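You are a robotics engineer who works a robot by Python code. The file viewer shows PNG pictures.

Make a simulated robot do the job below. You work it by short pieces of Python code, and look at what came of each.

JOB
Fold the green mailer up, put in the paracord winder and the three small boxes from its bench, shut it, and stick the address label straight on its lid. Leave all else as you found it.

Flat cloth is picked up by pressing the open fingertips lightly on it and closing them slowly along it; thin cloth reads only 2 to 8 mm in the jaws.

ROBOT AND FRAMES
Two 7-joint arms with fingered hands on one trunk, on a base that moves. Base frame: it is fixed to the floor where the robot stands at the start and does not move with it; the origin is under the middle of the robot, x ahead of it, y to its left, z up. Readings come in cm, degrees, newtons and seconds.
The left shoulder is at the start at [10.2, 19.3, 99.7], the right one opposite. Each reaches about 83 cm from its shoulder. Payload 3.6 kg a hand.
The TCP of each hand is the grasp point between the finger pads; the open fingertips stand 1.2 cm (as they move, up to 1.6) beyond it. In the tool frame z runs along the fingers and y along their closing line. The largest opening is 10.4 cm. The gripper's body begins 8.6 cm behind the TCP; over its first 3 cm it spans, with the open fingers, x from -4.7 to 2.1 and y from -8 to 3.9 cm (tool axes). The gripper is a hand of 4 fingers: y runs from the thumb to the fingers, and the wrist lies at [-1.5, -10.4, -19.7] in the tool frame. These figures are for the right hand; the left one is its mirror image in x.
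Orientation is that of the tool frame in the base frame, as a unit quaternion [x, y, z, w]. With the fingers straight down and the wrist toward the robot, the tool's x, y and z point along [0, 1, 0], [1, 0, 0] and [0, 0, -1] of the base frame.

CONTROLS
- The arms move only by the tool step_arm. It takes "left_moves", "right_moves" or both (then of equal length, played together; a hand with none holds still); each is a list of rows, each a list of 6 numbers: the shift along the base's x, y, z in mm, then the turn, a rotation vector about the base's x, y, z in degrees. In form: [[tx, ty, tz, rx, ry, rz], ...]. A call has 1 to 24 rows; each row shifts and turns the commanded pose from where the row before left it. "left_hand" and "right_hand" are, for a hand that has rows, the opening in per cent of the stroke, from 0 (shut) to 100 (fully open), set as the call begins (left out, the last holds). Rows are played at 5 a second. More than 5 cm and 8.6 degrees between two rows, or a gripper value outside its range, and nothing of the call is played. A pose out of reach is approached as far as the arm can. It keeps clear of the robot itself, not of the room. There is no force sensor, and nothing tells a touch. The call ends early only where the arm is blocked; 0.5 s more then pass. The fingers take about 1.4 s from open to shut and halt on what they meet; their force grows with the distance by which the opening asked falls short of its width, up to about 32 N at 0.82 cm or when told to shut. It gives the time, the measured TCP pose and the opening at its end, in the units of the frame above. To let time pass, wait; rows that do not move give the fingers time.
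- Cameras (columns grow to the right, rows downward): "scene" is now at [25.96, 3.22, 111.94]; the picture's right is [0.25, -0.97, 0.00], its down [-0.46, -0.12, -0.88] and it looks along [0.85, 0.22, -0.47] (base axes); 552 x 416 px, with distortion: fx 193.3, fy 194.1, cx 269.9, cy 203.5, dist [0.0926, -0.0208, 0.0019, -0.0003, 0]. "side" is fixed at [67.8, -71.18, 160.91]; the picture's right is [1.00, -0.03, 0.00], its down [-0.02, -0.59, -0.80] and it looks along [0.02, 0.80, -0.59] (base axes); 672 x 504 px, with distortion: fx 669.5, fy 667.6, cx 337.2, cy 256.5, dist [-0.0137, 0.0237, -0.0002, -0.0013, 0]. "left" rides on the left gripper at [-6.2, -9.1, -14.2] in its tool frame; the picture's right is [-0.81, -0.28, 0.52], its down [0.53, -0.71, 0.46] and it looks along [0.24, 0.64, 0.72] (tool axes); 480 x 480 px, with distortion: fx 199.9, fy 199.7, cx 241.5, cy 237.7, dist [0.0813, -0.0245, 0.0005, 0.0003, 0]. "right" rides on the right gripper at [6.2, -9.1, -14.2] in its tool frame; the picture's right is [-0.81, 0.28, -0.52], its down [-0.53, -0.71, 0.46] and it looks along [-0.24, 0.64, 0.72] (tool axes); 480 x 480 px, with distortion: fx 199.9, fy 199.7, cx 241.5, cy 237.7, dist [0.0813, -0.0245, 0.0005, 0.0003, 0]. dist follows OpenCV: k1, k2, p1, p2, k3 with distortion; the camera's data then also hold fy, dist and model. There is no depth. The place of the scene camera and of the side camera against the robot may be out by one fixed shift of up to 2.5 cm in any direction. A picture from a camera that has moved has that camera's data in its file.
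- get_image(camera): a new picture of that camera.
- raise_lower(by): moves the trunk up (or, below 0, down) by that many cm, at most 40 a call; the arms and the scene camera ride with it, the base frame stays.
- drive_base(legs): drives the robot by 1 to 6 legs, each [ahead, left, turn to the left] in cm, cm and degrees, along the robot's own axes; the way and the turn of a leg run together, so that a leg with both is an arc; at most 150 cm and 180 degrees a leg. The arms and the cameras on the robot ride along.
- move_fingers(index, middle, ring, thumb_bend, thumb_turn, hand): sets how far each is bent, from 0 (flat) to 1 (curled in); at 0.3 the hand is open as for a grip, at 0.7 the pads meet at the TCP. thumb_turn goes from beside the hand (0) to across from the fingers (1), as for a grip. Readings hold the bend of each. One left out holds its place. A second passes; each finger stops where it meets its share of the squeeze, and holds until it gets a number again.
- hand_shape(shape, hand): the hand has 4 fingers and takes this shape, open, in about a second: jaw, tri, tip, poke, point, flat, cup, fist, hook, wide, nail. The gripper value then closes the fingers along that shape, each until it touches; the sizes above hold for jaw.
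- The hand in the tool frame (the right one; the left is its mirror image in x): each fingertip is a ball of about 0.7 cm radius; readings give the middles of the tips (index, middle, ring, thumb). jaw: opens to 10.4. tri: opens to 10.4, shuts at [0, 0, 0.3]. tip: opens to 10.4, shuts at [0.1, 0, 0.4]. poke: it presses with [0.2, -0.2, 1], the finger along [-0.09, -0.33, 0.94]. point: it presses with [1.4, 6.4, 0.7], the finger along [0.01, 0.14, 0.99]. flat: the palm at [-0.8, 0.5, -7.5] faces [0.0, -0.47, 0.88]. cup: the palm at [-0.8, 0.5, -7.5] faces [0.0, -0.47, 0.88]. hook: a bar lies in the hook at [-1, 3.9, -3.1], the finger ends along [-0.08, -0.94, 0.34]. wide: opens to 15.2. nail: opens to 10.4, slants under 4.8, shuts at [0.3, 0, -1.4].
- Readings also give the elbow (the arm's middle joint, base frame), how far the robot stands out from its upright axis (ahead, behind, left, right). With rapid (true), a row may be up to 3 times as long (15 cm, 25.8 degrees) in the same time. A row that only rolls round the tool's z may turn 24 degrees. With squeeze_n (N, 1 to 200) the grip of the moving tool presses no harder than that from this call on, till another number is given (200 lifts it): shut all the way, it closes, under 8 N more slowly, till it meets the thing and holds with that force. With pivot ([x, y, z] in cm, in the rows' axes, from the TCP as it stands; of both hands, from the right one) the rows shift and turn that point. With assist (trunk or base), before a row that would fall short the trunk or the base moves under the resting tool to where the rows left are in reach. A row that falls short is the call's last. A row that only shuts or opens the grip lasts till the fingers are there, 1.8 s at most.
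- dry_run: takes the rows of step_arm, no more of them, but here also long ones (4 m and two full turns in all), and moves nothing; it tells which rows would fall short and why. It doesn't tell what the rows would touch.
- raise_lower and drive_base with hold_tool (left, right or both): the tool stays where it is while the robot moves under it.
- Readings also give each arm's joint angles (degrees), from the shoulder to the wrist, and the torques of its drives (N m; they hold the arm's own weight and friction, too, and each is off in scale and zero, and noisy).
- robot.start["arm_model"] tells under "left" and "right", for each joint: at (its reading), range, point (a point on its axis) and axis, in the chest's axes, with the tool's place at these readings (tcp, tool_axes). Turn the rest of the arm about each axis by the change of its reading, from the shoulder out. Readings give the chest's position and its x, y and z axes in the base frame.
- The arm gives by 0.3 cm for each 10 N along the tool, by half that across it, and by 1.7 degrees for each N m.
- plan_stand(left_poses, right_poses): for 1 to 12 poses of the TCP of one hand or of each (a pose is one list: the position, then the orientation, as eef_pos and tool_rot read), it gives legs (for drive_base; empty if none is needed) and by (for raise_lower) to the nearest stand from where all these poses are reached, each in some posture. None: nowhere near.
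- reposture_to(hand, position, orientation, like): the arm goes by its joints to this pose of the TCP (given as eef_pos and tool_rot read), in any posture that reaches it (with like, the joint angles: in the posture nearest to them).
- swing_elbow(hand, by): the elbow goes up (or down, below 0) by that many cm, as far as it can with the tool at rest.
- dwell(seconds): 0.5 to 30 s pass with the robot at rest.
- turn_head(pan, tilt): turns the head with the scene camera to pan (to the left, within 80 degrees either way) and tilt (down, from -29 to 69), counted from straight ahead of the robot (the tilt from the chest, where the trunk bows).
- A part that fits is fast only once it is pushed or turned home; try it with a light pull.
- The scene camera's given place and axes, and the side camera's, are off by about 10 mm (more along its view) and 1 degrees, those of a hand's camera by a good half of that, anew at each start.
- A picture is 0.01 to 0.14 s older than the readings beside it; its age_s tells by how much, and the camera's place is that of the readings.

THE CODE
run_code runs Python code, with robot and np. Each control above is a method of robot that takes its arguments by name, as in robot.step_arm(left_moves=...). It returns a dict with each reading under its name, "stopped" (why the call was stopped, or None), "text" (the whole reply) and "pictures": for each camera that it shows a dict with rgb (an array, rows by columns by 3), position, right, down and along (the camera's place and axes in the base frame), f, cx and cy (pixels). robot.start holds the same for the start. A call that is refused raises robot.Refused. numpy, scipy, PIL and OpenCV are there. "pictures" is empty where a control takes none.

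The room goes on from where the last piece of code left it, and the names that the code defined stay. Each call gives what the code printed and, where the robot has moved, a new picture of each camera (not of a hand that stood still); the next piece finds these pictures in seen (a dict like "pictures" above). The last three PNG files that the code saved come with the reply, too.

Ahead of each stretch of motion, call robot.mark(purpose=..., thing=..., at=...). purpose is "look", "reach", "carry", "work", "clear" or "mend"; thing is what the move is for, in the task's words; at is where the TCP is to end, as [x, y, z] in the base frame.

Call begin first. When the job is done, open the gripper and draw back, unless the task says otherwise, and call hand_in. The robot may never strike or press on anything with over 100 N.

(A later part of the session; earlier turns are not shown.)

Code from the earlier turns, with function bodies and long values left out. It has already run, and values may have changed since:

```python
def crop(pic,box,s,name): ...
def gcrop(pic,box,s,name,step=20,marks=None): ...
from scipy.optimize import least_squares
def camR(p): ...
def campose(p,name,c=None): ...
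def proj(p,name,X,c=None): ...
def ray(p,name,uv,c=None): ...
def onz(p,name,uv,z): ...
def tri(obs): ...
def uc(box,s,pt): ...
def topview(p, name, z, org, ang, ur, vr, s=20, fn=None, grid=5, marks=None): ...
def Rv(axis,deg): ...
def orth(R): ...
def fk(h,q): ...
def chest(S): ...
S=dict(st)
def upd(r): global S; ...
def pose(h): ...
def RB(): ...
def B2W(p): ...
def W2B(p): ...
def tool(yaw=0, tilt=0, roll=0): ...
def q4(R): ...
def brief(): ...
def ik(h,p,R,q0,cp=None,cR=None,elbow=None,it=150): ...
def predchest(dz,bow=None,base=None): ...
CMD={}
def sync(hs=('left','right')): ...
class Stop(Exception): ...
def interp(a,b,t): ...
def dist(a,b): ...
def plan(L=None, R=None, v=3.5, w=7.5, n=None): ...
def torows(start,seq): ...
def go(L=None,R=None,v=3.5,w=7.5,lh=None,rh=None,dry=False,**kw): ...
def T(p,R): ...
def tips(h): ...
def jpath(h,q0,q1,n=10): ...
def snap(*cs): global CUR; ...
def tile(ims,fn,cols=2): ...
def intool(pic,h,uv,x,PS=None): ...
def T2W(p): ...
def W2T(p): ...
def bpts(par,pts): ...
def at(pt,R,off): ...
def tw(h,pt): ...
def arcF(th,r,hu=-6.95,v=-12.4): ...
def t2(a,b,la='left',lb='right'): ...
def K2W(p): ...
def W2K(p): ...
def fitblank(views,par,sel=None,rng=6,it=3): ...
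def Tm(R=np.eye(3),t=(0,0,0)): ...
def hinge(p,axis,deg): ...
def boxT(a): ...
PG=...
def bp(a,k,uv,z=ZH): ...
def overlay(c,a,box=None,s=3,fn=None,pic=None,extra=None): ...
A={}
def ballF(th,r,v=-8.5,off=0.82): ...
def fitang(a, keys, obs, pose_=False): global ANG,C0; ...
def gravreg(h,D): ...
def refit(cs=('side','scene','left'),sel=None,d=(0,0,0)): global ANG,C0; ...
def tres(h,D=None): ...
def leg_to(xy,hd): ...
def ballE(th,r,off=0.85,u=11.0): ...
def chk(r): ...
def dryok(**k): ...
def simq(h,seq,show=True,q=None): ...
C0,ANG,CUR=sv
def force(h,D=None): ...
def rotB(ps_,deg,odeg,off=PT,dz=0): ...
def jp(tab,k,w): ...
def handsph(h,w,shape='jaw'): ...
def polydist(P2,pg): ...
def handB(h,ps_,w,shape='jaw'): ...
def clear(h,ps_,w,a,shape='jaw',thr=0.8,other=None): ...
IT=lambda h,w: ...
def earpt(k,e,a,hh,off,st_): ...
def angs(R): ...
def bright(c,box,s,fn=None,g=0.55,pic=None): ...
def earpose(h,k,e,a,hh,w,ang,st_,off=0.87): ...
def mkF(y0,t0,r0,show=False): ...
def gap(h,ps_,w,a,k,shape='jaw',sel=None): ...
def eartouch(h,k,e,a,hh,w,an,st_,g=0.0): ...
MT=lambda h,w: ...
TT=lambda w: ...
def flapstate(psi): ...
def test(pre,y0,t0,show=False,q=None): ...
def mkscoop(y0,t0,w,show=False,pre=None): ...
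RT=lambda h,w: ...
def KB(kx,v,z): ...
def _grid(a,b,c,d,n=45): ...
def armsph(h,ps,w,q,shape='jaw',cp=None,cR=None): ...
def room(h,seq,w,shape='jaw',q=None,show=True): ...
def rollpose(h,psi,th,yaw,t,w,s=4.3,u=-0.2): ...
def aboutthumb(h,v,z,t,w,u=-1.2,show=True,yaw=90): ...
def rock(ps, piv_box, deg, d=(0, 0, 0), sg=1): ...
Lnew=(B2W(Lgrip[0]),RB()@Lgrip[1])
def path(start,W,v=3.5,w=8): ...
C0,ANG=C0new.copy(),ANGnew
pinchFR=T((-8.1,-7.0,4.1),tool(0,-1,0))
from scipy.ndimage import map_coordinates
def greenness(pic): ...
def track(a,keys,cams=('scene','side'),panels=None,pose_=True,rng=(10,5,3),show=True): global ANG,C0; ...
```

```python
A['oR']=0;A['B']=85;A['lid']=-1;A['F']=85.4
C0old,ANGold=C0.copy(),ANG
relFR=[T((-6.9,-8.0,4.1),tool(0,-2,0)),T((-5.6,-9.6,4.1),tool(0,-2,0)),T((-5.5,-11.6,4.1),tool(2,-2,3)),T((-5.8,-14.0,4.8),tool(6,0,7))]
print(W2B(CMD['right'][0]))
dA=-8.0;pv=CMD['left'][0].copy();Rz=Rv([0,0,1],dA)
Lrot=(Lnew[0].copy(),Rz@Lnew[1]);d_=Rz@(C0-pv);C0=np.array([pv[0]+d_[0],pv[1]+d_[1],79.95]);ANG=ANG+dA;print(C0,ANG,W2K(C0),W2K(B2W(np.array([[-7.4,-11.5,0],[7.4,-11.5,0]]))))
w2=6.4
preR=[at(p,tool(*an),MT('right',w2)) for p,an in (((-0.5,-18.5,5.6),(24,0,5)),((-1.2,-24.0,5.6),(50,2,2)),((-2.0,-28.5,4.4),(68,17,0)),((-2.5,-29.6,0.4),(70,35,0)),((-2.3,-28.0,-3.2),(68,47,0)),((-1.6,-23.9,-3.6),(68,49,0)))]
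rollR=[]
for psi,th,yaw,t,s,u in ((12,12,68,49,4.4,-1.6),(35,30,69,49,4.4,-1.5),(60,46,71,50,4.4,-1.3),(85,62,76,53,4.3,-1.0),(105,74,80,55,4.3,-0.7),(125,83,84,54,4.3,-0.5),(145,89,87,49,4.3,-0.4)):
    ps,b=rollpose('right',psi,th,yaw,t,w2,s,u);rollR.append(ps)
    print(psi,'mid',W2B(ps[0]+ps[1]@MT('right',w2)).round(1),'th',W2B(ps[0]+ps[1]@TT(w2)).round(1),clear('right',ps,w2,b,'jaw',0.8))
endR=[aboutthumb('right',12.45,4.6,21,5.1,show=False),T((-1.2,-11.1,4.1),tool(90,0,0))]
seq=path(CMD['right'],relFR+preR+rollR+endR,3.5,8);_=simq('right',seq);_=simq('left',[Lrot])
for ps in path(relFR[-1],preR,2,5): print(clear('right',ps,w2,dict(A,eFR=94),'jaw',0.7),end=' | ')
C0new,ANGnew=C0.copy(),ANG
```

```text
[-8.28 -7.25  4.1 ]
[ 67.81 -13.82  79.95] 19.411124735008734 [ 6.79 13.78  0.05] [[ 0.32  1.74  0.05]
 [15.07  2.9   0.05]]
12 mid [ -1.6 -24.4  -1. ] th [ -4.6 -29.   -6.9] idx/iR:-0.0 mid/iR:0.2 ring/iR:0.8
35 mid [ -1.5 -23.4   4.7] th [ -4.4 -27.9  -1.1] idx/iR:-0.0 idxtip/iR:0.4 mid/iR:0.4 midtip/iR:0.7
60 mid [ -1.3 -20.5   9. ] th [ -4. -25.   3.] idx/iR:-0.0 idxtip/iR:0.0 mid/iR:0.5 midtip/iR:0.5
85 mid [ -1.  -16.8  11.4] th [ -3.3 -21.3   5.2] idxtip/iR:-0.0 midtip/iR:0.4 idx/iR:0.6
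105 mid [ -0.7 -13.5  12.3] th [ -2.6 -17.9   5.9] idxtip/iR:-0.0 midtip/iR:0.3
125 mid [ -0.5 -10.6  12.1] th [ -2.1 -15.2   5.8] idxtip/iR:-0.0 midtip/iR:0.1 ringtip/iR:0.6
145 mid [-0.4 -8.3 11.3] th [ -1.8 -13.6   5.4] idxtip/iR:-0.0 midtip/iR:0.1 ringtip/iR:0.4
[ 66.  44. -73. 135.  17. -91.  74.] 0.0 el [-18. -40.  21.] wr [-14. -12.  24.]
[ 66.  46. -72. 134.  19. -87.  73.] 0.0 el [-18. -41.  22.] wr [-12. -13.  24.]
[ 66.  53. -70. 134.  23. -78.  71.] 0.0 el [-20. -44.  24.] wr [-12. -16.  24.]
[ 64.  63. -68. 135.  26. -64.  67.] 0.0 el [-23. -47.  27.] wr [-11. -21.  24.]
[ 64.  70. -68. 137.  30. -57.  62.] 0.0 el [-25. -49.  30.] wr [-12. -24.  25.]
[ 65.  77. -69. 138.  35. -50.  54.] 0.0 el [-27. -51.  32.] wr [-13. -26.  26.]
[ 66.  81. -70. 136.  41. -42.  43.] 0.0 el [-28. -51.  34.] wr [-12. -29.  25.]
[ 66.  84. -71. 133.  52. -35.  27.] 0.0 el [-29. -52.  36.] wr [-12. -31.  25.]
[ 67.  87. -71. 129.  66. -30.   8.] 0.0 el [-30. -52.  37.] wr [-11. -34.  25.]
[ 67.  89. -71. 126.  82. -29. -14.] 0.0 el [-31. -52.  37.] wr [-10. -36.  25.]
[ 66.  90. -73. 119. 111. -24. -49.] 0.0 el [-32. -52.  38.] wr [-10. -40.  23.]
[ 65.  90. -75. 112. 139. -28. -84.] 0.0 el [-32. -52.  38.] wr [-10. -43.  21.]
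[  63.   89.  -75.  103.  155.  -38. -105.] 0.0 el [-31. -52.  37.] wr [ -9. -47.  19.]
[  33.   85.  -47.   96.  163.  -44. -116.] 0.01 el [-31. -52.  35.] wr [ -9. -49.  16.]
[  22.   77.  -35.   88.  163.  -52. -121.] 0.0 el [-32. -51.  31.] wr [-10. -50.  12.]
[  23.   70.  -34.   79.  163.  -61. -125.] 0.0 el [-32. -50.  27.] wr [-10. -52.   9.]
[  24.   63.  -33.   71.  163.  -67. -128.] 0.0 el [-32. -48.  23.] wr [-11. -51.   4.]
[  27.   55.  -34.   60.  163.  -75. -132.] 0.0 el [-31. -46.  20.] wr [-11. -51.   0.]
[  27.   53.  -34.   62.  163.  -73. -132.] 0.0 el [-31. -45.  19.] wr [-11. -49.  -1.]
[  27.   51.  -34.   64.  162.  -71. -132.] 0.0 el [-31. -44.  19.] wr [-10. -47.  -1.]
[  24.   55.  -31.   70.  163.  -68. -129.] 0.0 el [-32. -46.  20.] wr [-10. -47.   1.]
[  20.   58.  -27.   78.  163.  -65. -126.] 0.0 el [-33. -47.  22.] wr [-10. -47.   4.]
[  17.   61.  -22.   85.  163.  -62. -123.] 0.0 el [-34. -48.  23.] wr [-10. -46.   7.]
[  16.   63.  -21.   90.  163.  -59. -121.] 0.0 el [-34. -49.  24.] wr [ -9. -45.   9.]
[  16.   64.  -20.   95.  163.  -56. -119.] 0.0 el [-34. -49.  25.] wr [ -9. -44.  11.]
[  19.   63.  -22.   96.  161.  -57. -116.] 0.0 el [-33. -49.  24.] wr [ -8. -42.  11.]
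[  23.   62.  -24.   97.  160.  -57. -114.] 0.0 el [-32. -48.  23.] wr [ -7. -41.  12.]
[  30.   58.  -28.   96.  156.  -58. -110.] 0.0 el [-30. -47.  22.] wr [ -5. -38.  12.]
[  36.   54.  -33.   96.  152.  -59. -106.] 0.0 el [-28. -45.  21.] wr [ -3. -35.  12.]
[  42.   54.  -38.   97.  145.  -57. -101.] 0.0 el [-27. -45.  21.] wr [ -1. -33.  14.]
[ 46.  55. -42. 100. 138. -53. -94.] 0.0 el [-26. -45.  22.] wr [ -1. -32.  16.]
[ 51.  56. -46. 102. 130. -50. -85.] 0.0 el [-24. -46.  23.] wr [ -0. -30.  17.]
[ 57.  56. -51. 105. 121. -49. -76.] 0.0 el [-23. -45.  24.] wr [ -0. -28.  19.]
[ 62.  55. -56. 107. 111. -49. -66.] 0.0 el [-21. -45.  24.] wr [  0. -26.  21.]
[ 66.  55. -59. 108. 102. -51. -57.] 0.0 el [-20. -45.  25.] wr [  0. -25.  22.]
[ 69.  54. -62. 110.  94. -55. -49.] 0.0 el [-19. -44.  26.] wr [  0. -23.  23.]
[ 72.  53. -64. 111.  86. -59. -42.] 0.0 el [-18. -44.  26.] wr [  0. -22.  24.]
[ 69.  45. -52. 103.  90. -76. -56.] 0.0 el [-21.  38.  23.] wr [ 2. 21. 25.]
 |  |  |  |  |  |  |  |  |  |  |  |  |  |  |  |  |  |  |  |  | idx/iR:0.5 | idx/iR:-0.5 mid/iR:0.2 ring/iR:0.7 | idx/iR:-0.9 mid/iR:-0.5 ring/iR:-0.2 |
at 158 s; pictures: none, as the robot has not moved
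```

```python
preR[4]=at((-2.3,-28.2,-3.7),tool(68,47,0),MT('right',w2))
up=np.array([0,0,0.1]);dn=np.array([0,0,-0.7])
LW=[(Lnew[0]+up,Lnew[1]),(Lrot[0]+up,interp(Lnew,Lrot,0.5)[1]),(Lrot[0]+up,Lrot[1]),(Lrot[0]+up,Lrot[1]),(Lrot[0]+dn,Lrot[1])]
try:
    chk(robot.dwell(seconds=1.2))
    robot.mark(purpose="clear",thing="right front ear of the mailer",at=[float(x) for x in relFR[-1][0]])
    r=go(R=relFR,v=2.2,w=7.5,rh=51)
    robot.mark(purpose="reach",thing="right side wall of the mailer",at=[float(x) for x in preR[4][0]])
    r=go(R=preR[:5],L=LW,v=4,w=8.2,rh=62)
except Stop as e: print('STOP',e)
snap();brief();print(tips('right').round(1),S['right_fingertips']);print(force('left'),force('right'))
A['eFR']=94
track(A,['B','lid','F'],('scene','side'),rng=(14,7,3))
overlay('right',A,None,2,'c.png');overlay('scene',A,(130,100,410,310),3.4,'b.png');overlay('left',A,(120,60,400,340),3.2,'a.png')
```

```text
t 165.2 stop None robot [28.41, -30.06, 22.5] chest [32.53, -28.49, 120.19] bow 23.8
left B [-0.72 10.6   5.58] w 0.15 wide q [68.4, 45.1, -52.3, 103.4, 89.7, -75.2, -56.4] elbow [-20.66  38.95  23.18]
right B [ -4.27 -30.41  -6.28] w 6.35 jaw q [21.3, 35.4, 6.8, 58.3, 125.1, -87.7, -115.8] elbow [-33.33 -39.62  14.  ]
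[[ -3.7 -27.4  -3.7]
 [ -2.2 -28.1  -3.7]
 [ -0.8 -29.   -3.4]
 [ -5.2 -32.8  -9.5]] [[0.63, 3.95, 0.41], [-1.03, 3.88, 0.41], [-2.69, 3.9, 0.03], [0.01, -4.08, 0.29]]
[ 1.  -1.6 -8. ] [-1.2 -1.3  1. ]
{'B': 85.2, 'lid': -0.8, 'F': 85.6} [ 68.66 -13.82  79.95] 23.7 n 392 med 0.39 K [ 7.6 13.6  0. ]
at 165 s; pictures: scene, right, left, side, c.png, b.png, a.png
```

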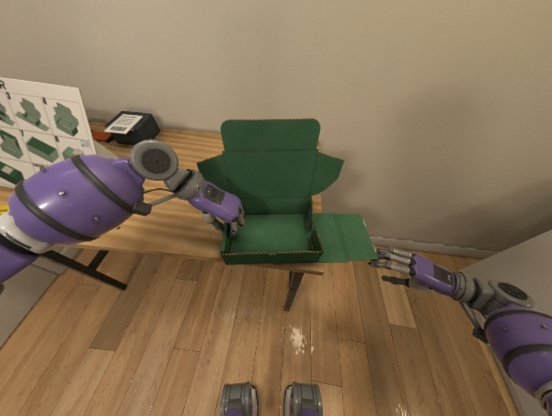

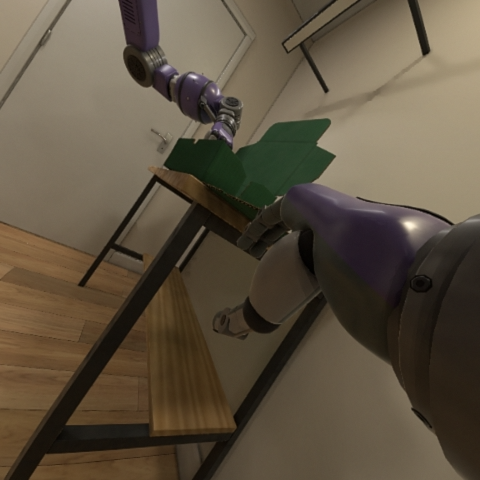

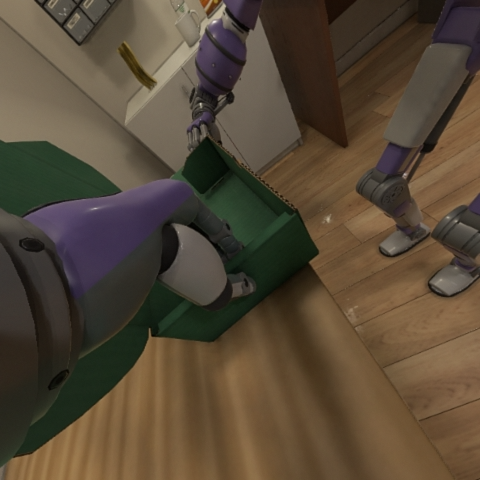

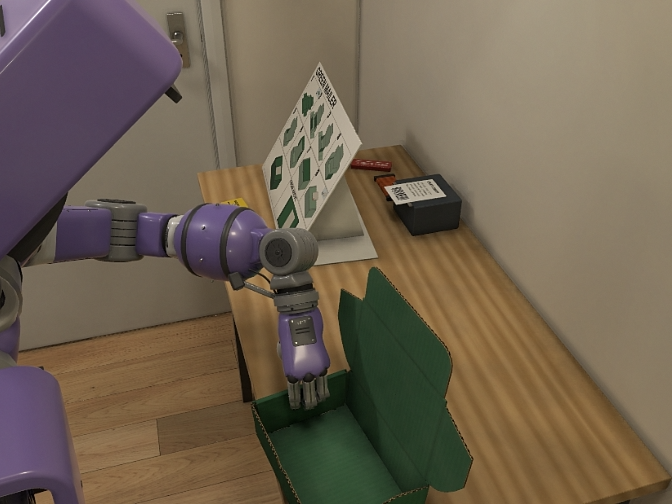

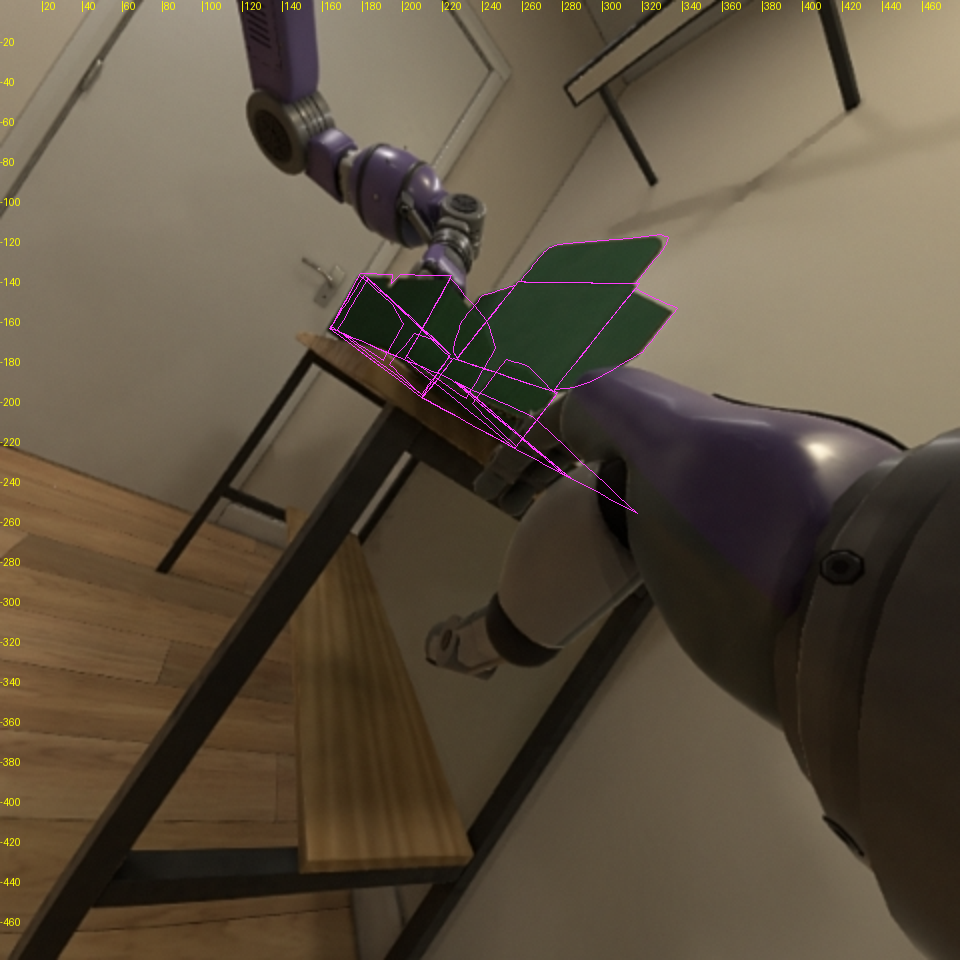

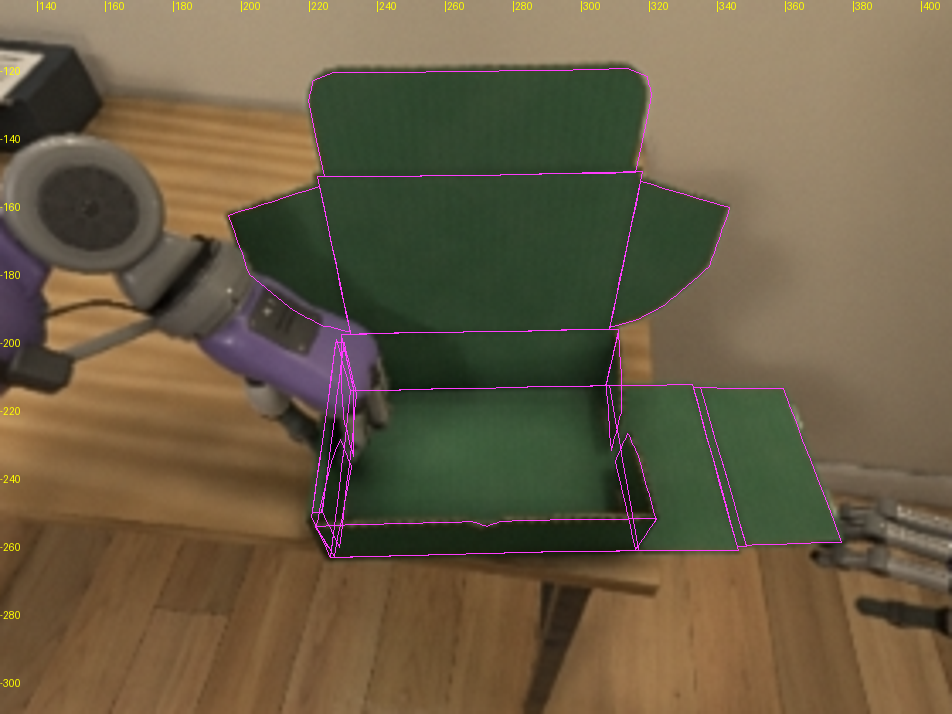

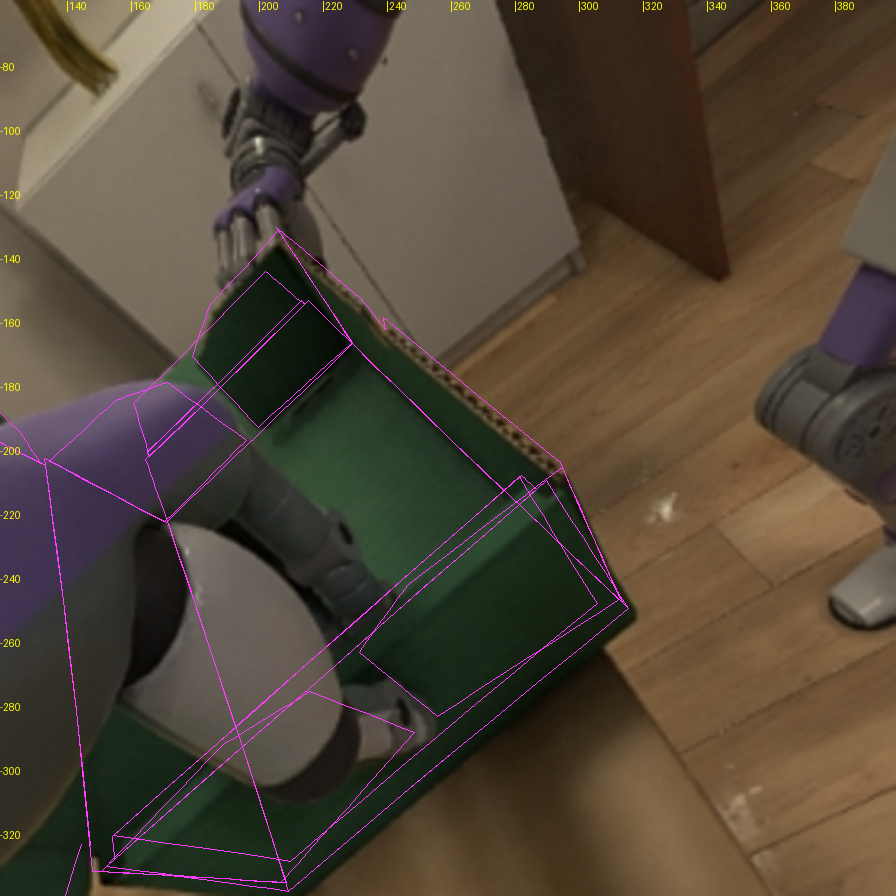

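```python
underR=at((-2.2,-24.4,-4.0),tool(64,48,0),MT('right',w2))
rollR=[]
for psi,th,yaw,t,s,u in ((12,12,64,49,4.4,-2.1),(35,30,66,49,4.4,-2.0),(60,46,69,50,4.4,-1.8),(85,62,75,53,4.3,-1.5),(105,74,80,55,4.3,-1.2),(125,83,84,54,4.3,-1.0),(145,89,87,49,4.3,-0.9)):
    ps,b=rollpose('right',psi,th,yaw,t,w2,s,u);rollR.append(ps)
_=simq('right',[underR]+rollR)
Lp2=(Lrot[0]+[0,0,-1.1],Lrot[1])
if dryok(R=[underR]+rollR):
    robot.mark(purpose="work",thing="right side and inner wall of the mailer",at=[float(x) for x in rollR[-1][0]])
    try:
        r=go(R=[underR]+rollR[:4],L=[Lp2],v=3,w=7.5)
    except Stop as e: print('STOP',e)
    snap();brief();print(tips('right').round(1),S['right_fingertips']);print(force('left'),force('right'))
    A.update(oR=62,sR=11,iR=11)
    overlay('right',A,None,2,'c.png');overlay('scene',A,(130,100,410,310),3.4,'b.png');overlay('side',A,(220,250,500,504),3.2,'a.png')
```

```text
[  26.   32.    4.   57.  123.  -85. -115.] 0.0 el [-35. -35.  13.] wr [-13. -47.  -1.]
[  23.   34.    5.   64.  124.  -84. -110.] 0.0 el [-36. -36.  13.] wr [-13. -47.   1.]
[  19.   37.    8.   79.  126.  -80. -100.] 0.0 el [-38. -37.  15.] wr [-12. -46.   7.]
[ 19.  38.   7.  89. 126. -77. -93.] 0.0 el [-38. -38.  15.] wr [-10. -44.  11.]
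[ 24.  37.   3.  90. 127. -79. -90.] 0.0 el [-36. -37.  14.] wr [ -8. -41.  12.]
[ 29.  34.  -2.  89. 126. -81. -89.] 0.0 el [-34. -36.  14.] wr [ -5. -38.  12.]
[ 33.  33.  -6.  89. 124. -81. -88.] 0.0 el [-32. -35.  14.] wr [ -3. -35.  12.]
[ 36.  33. -10.  90. 119. -80. -85.] 0.0 el [-31. -35.  14.] wr [ -2. -33.  14.]
dry 12 every row is in reach
right fingertips at the last pose, as now bent (base frame): [[69.5, -22.3, 91.1], [71.1, -21.7, 91.1], [72.7, -21.5, 91.4], [71.9, -27.1, 85.3]]
t 168.1 stop None robot [28.41, -30.06, 22.5] chest [32.52, -28.53, 120.18] bow 23.8
left B [-0.62 11.07  5.54] w 0.25 wide q [68.4, 45.0, -52.2, 103.1, 89.7, -75.1, -56.8] elbow [-18.47  40.72  23.18]
right B [ -3.25 -19.07   8.41] w 6.37 jaw q [23.4, 37.4, 2.5, 90.5, 127.4, -77.8, -90.6] elbow [-36.03 -37.4   14.72]
[[ -3.1 -16.4  11.4]
 [ -1.5 -16.8  11.3]
 [ -0.  -17.5  11.5]
 [ -3.8 -21.2   5. ]] [[0.59, 3.92, 0.26], [-1.03, 3.88, 0.41], [-2.69, 3.9, 0.03], [0.01, -4.08, 0.29]]
[ -0.4  -2.6 -15.5] [0.2 1.5 1.4]
at 168 s; pictures: scene, right, side, c.png, b.png, a.png
```

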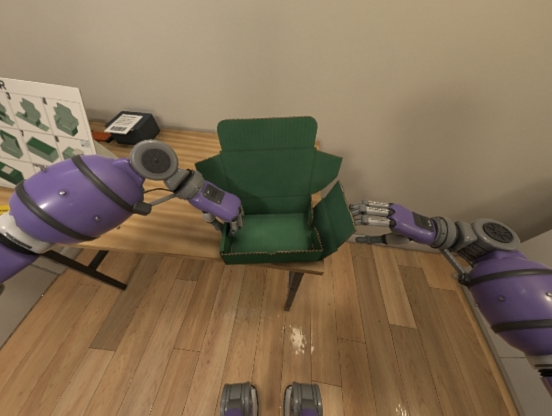

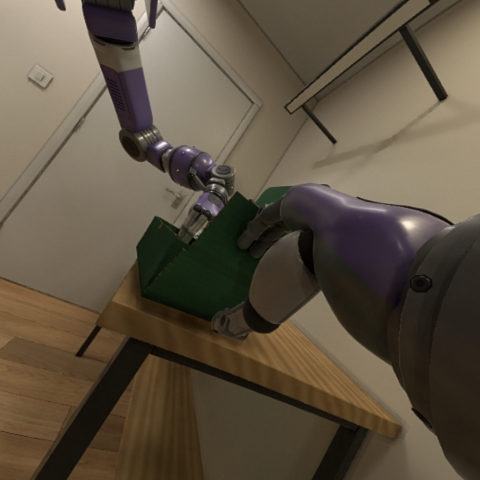

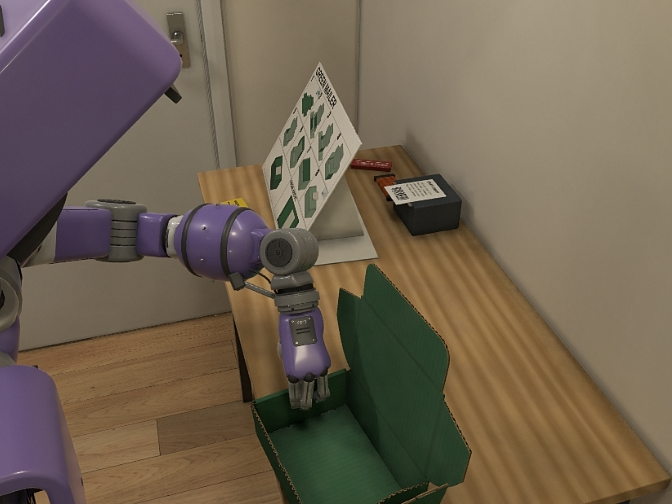

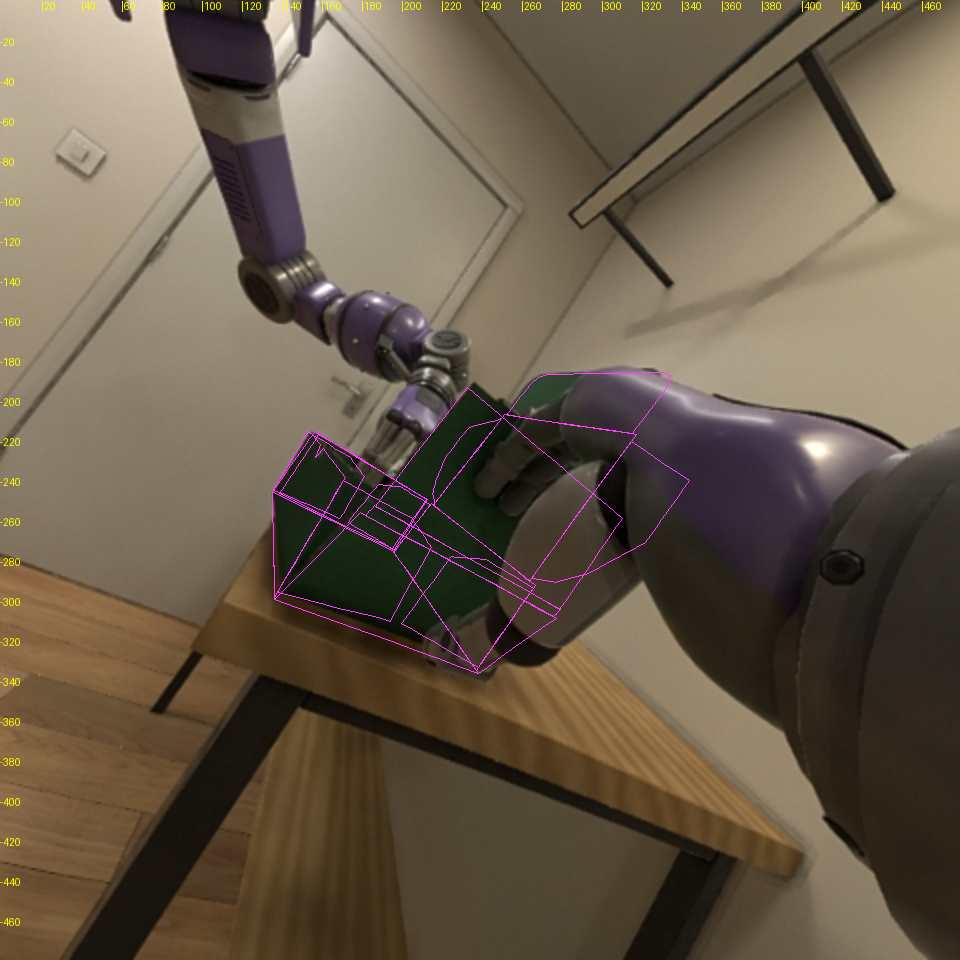

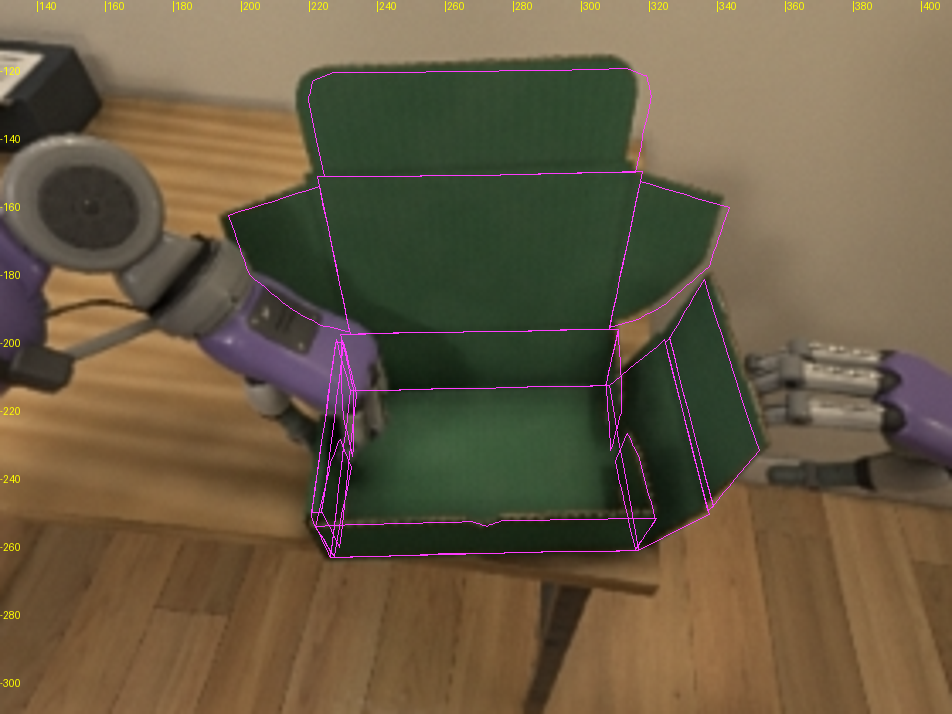

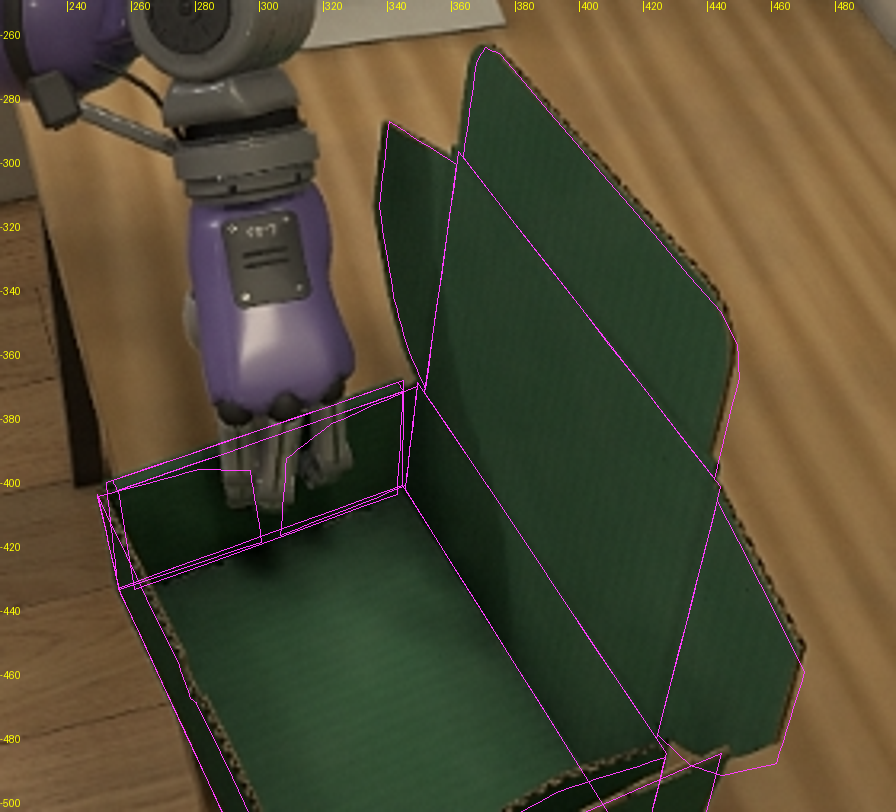

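```python
try:
    r=go(R=rollR[4:],v=3,w=7.5)
except Stop as e: print('STOP',e)
snap();brief();print(tips('right').round(1),S['right_fingertips']);print(force('left'),force('right'))
A.update(oR=89,sR=28,iR=28)
overlay('right',A,(100,120,400,420),3,'c.png');overlay('scene',A,(130,100,410,310),3.4,'b.png');overlay('side',A,(220,250,500,504),3.2,'a.png')
```

```text
t 169.4 stop None robot [28.42, -30.07, 22.5] chest [32.54, -28.49, 120.35] bow 23.8
left B [-0.67 11.03  5.42] w 0.25 wide q [68.4, 44.9, -52.3, 103.0, 89.6, -75.0, -56.8] elbow [-18.75  40.21  23.2 ]
right B [ -2.04 -11.13   8.7 ] w 6.59 jaw q [35.9, 33.9, -11.4, 90.2, 120.3, -79.0, -85.7] elbow [-30.31 -35.75  14.26]
[[ -2.5  -8.1  11.5]
 [ -0.8  -8.4  11.3]
 [  0.8  -8.7  11.6]
 [ -2.2 -13.6   5.4]] [[0.61, 4.06, 0.41], [-1.07, 3.79, 0.39], [-2.69, 3.9, 0.03], [0.01, -4.08, 0.29]]
[ -0.4  -1.5 -15.6] [-0.9  2.  -0.8]
at 169 s; pictures: scene, right, side, c.png, b.png, a.png
```

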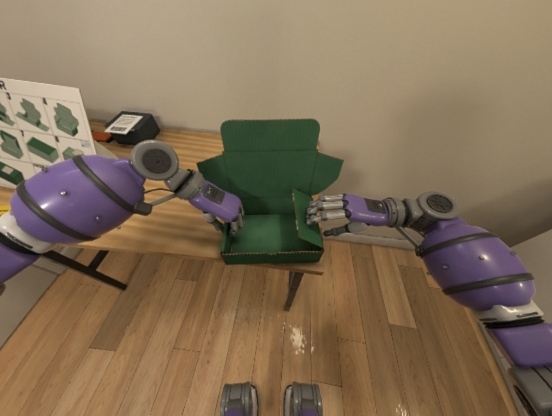

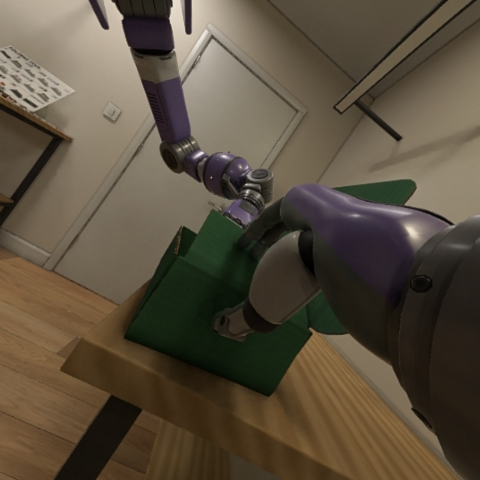

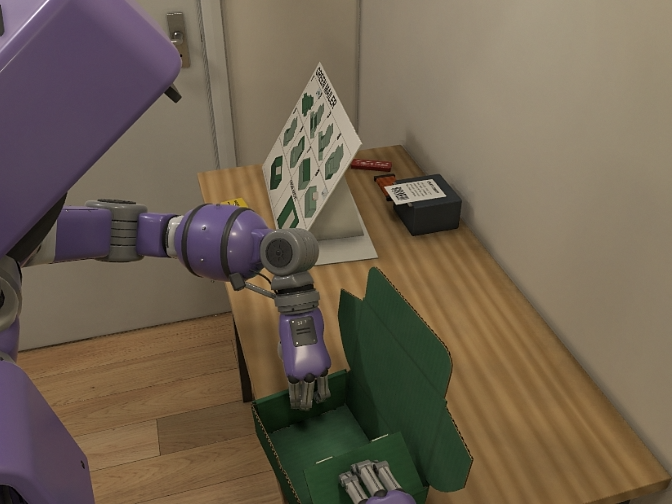

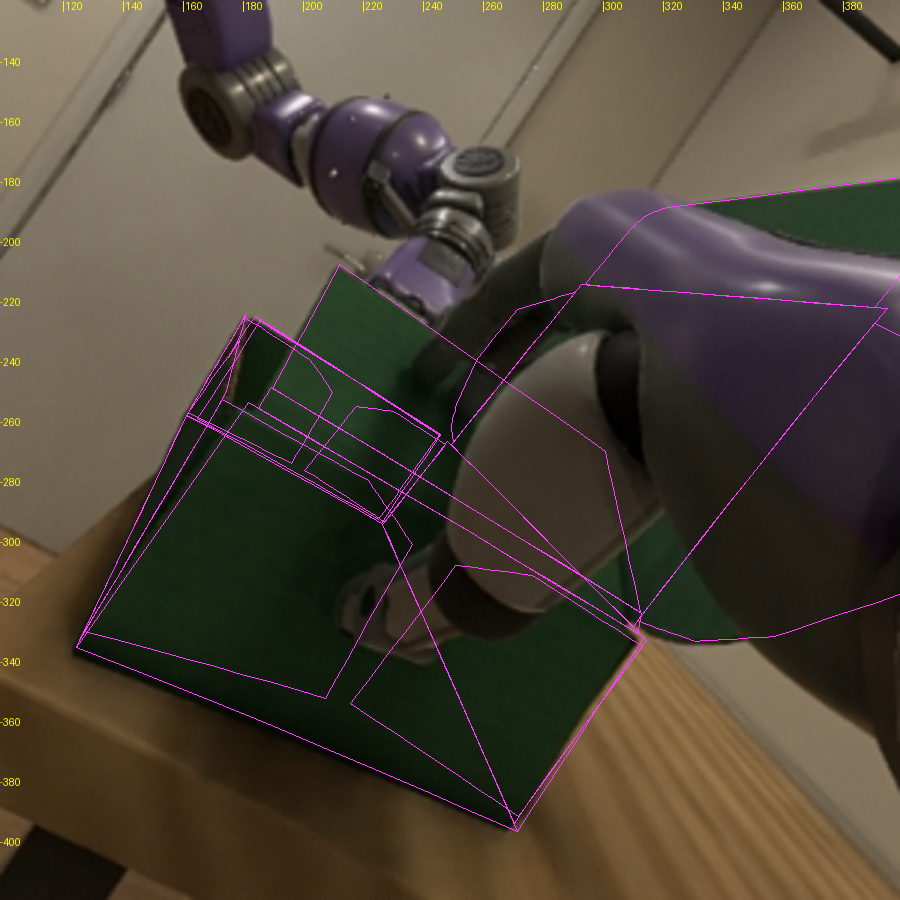

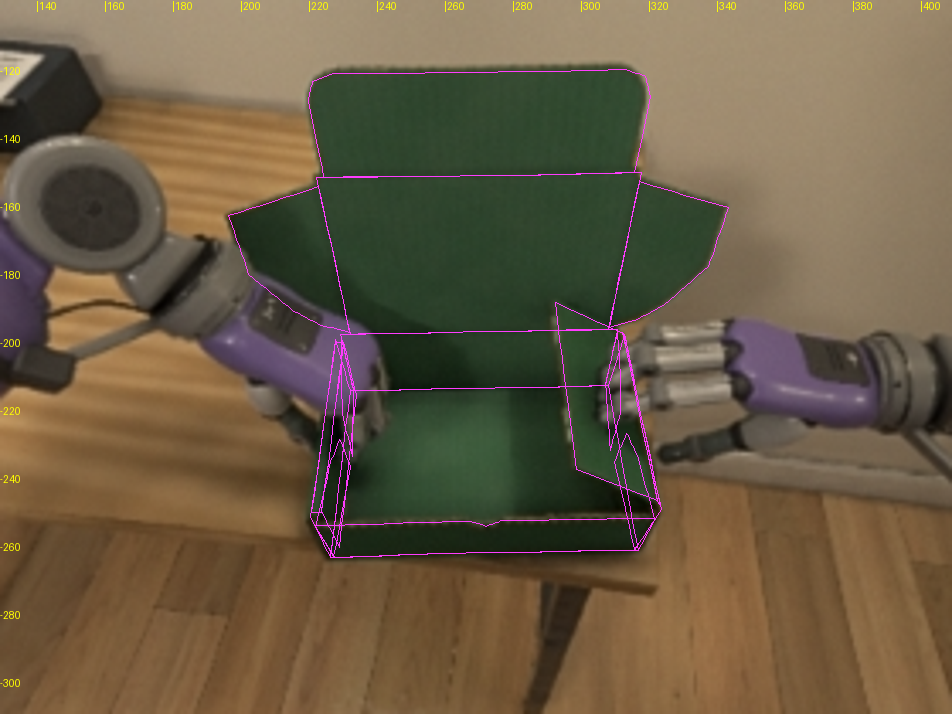

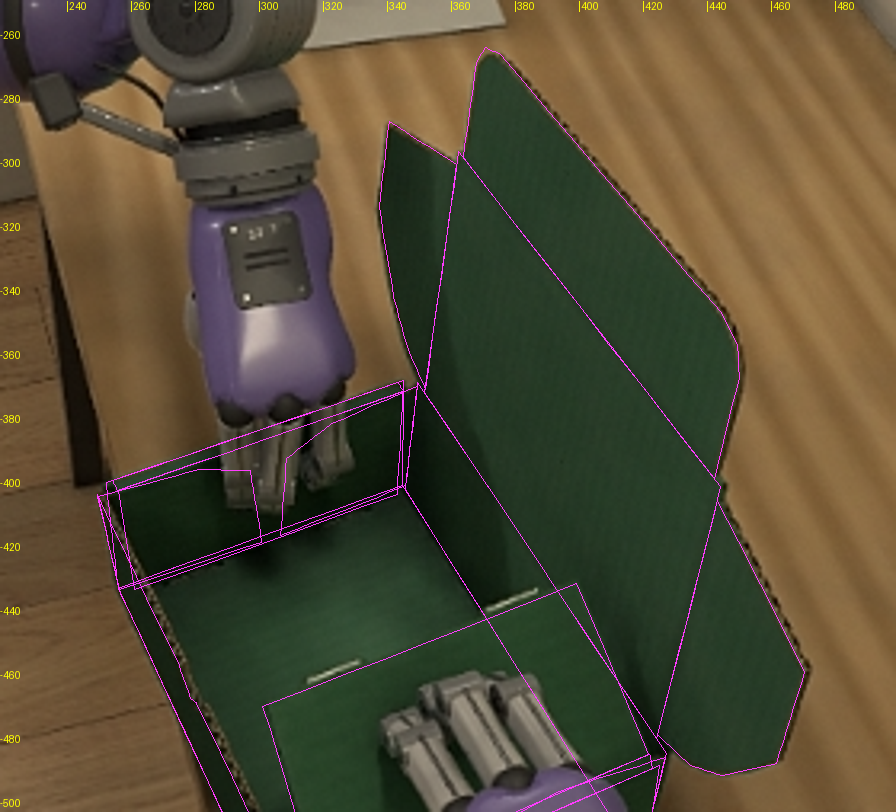

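```python
U=-1.4
B1=[aboutthumb('right',v_,z_,t_,5.1,U,False) for v_,z_,t_ in ((12.8,5.6,42),(12.55,5.2,34),(12.5,4.9,27),(12.55,4.6,21))]
B2=[aboutthumb('right',v_,z_,t_,3.5,U,False) for v_,z_,t_ in ((12.45,4.4,14),(12.42,4.1,8),(12.42,3.8,3))]
_=simq('right',B1+B2)
try:
    r=go(R=B1,v=2,w=8,rh=49)
    print(tips('right').round(2),force('right'))
    r=go(R=B2,v=2,w=8,rh=33.5)
except Stop as e: print('STOP',e)
snap();brief();print(tips('right').round(2),S['right_fingertips']);print(force('left'),force('right'))
A.update(oR=90,sR=72,iR=72)
overlay('left',A,(120,60,400,340),3.2,'c.png');overlay('scene',A,(130,100,410,310),3.4,'b.png')
```

```text
[ 41.  35. -16.  90. 115. -80. -82.] 0.0 el [-29. -36.  15.] wr [  0. -31.  16.]
[ 43.  36. -19.  95. 108. -77. -76.] 0.0 el [-28. -36.  16.] wr [  0. -30.  18.]
[ 45.  37. -22.  98. 101. -76. -70.] 0.0 el [-27. -37.  16.] wr [  0. -28.  19.]
[ 47.  38. -25. 100.  96. -76. -66.] 0.0 el [-27. -37.  17.] wr [  0. -26.  21.]
[ 49.  39. -28. 102.  90. -77. -61.] 0.0 el [-26. -37.  17.] wr [  0. -25.  22.]
[ 52.  38. -32. 104.  84. -78. -56.] 0.0 el [-25. -37.  18.] wr [  0. -23.  23.]
[ 54.  38. -34. 105.  79. -80. -52.] 0.0 el [-24. -36.  18.] wr [  0. -21.  23.]
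[[ -1.91  -6.09   7.01]
 [ -0.3   -6.08   7.04]
 [  1.37  -6.35   7.38]
 [ -1.29 -12.65   4.63]] [-0.1  0.7 -2.5]
t 171.9 stop None robot [28.42, -30.07, 22.5] chest [32.54, -28.47, 120.34] bow 23.8
left B [-0.67 11.01  5.41] w 0.25 wide q [68.4, 44.9, -52.3, 103.0, 89.6, -75.0, -56.8] elbow [-18.75  40.21  23.2 ]
right B [-1.43 -9.8   4.17] w 4.39 jaw q [54.2, 38.3, -35.6, 105.4, 79.1, -79.3, -51.7] elbow [-23.97 -36.56  18.31]
[[ -2.    -6.71   3.92]
 [ -0.34  -6.7    4.05]
 [  1.29  -6.89   4.32]
 [ -1.41 -12.34   3.77]] [[0.58, 3.07, 0.38], [-1.08, 3.09, 0.26], [-2.71, 2.92, -0.01], [-0.02, -2.56, 0.29]]
[ -0.4  -0.7 -15.3] [0.3 0.8 0. ]
at 172 s; pictures: scene, right, side, c.png, b.png
```

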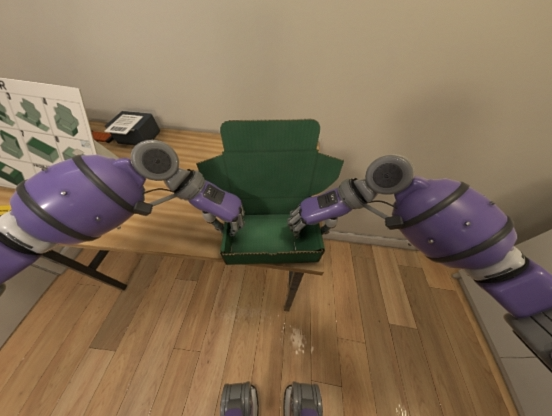

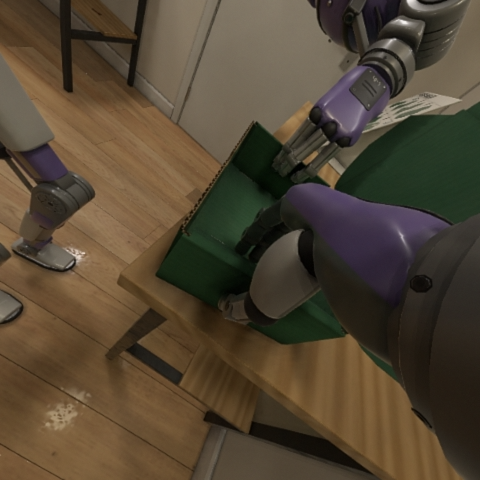

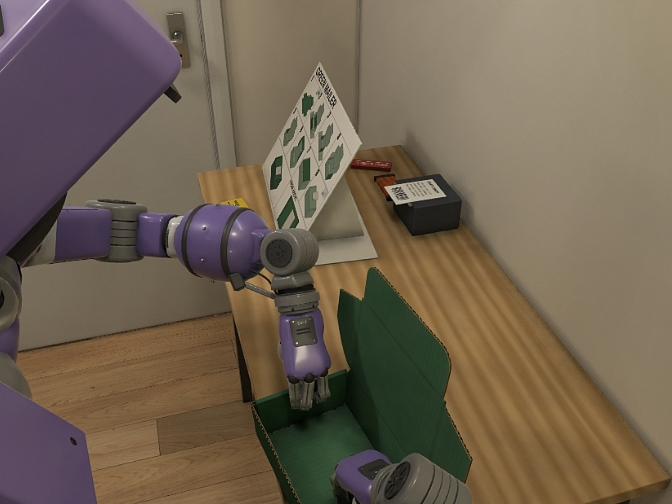

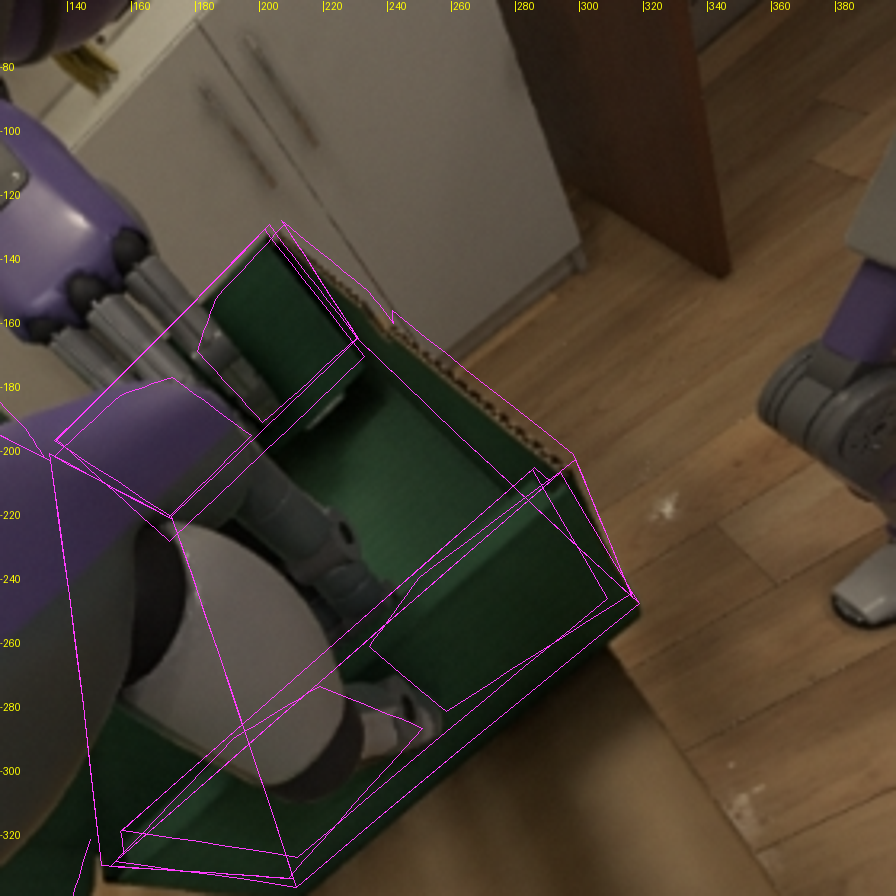

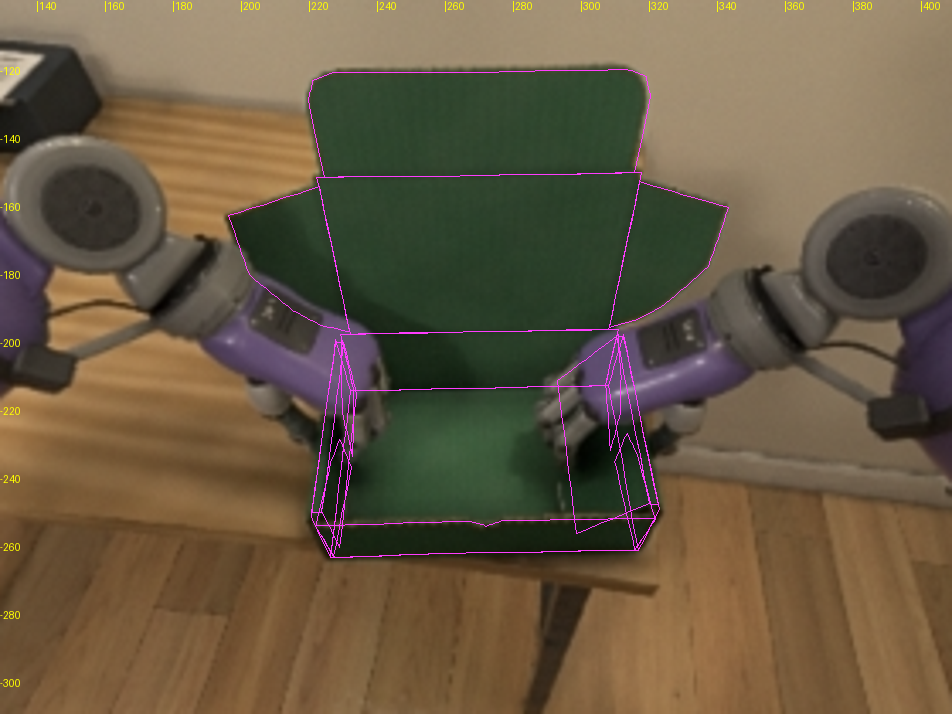

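```python
B3=T((U,-10.9,3.9),tool(90,0,0))
try:
    r=go(R=[B3,B3],v=2,w=8,rh=0)
except Stop as e: print('STOP',e)
snap();brief();print(tips('right').round(2),S['right_fingertips']);print(force('left'),force('right'))
bright('scene',(240,170,350,280),8,'b.png',0.5);bright('left',(130,100,290,260),5.5,'c.png',0.45)
```

```text
t 173.9 stop None robot [28.41, -30.06, 22.5] chest [32.55, -28.49, 120.35] bow 23.8
left B [-0.67 11.03  5.41] w 0.25 wide q [68.3, 44.9, -52.3, 103.0, 89.6, -75.0, -56.8] elbow [-18.76  40.5   23.11]
right B [ -1.46 -10.9    3.9 ] w 2.42 jaw q [54.8, 39.2, -36.3, 105.7, 77.5, -80.5, -50.9] elbow [-23.81 -36.97  18.49]
[[ -2.05  -9.05   3.58]
 [ -0.35  -9.01   3.58]
 [  1.23  -9.03   3.89]
 [ -1.48 -12.08   3.89]] [[0.6, 1.85, 0.31], [-1.1, 1.9, 0.32], [-2.68, 1.89, 0.02], [0.01, -1.18, 0.01]]
[ -0.5  -1.4 -15.1] [0.6 3.9 0.6]
at 174 s; pictures: scene, right, side, b.png, c.png
```

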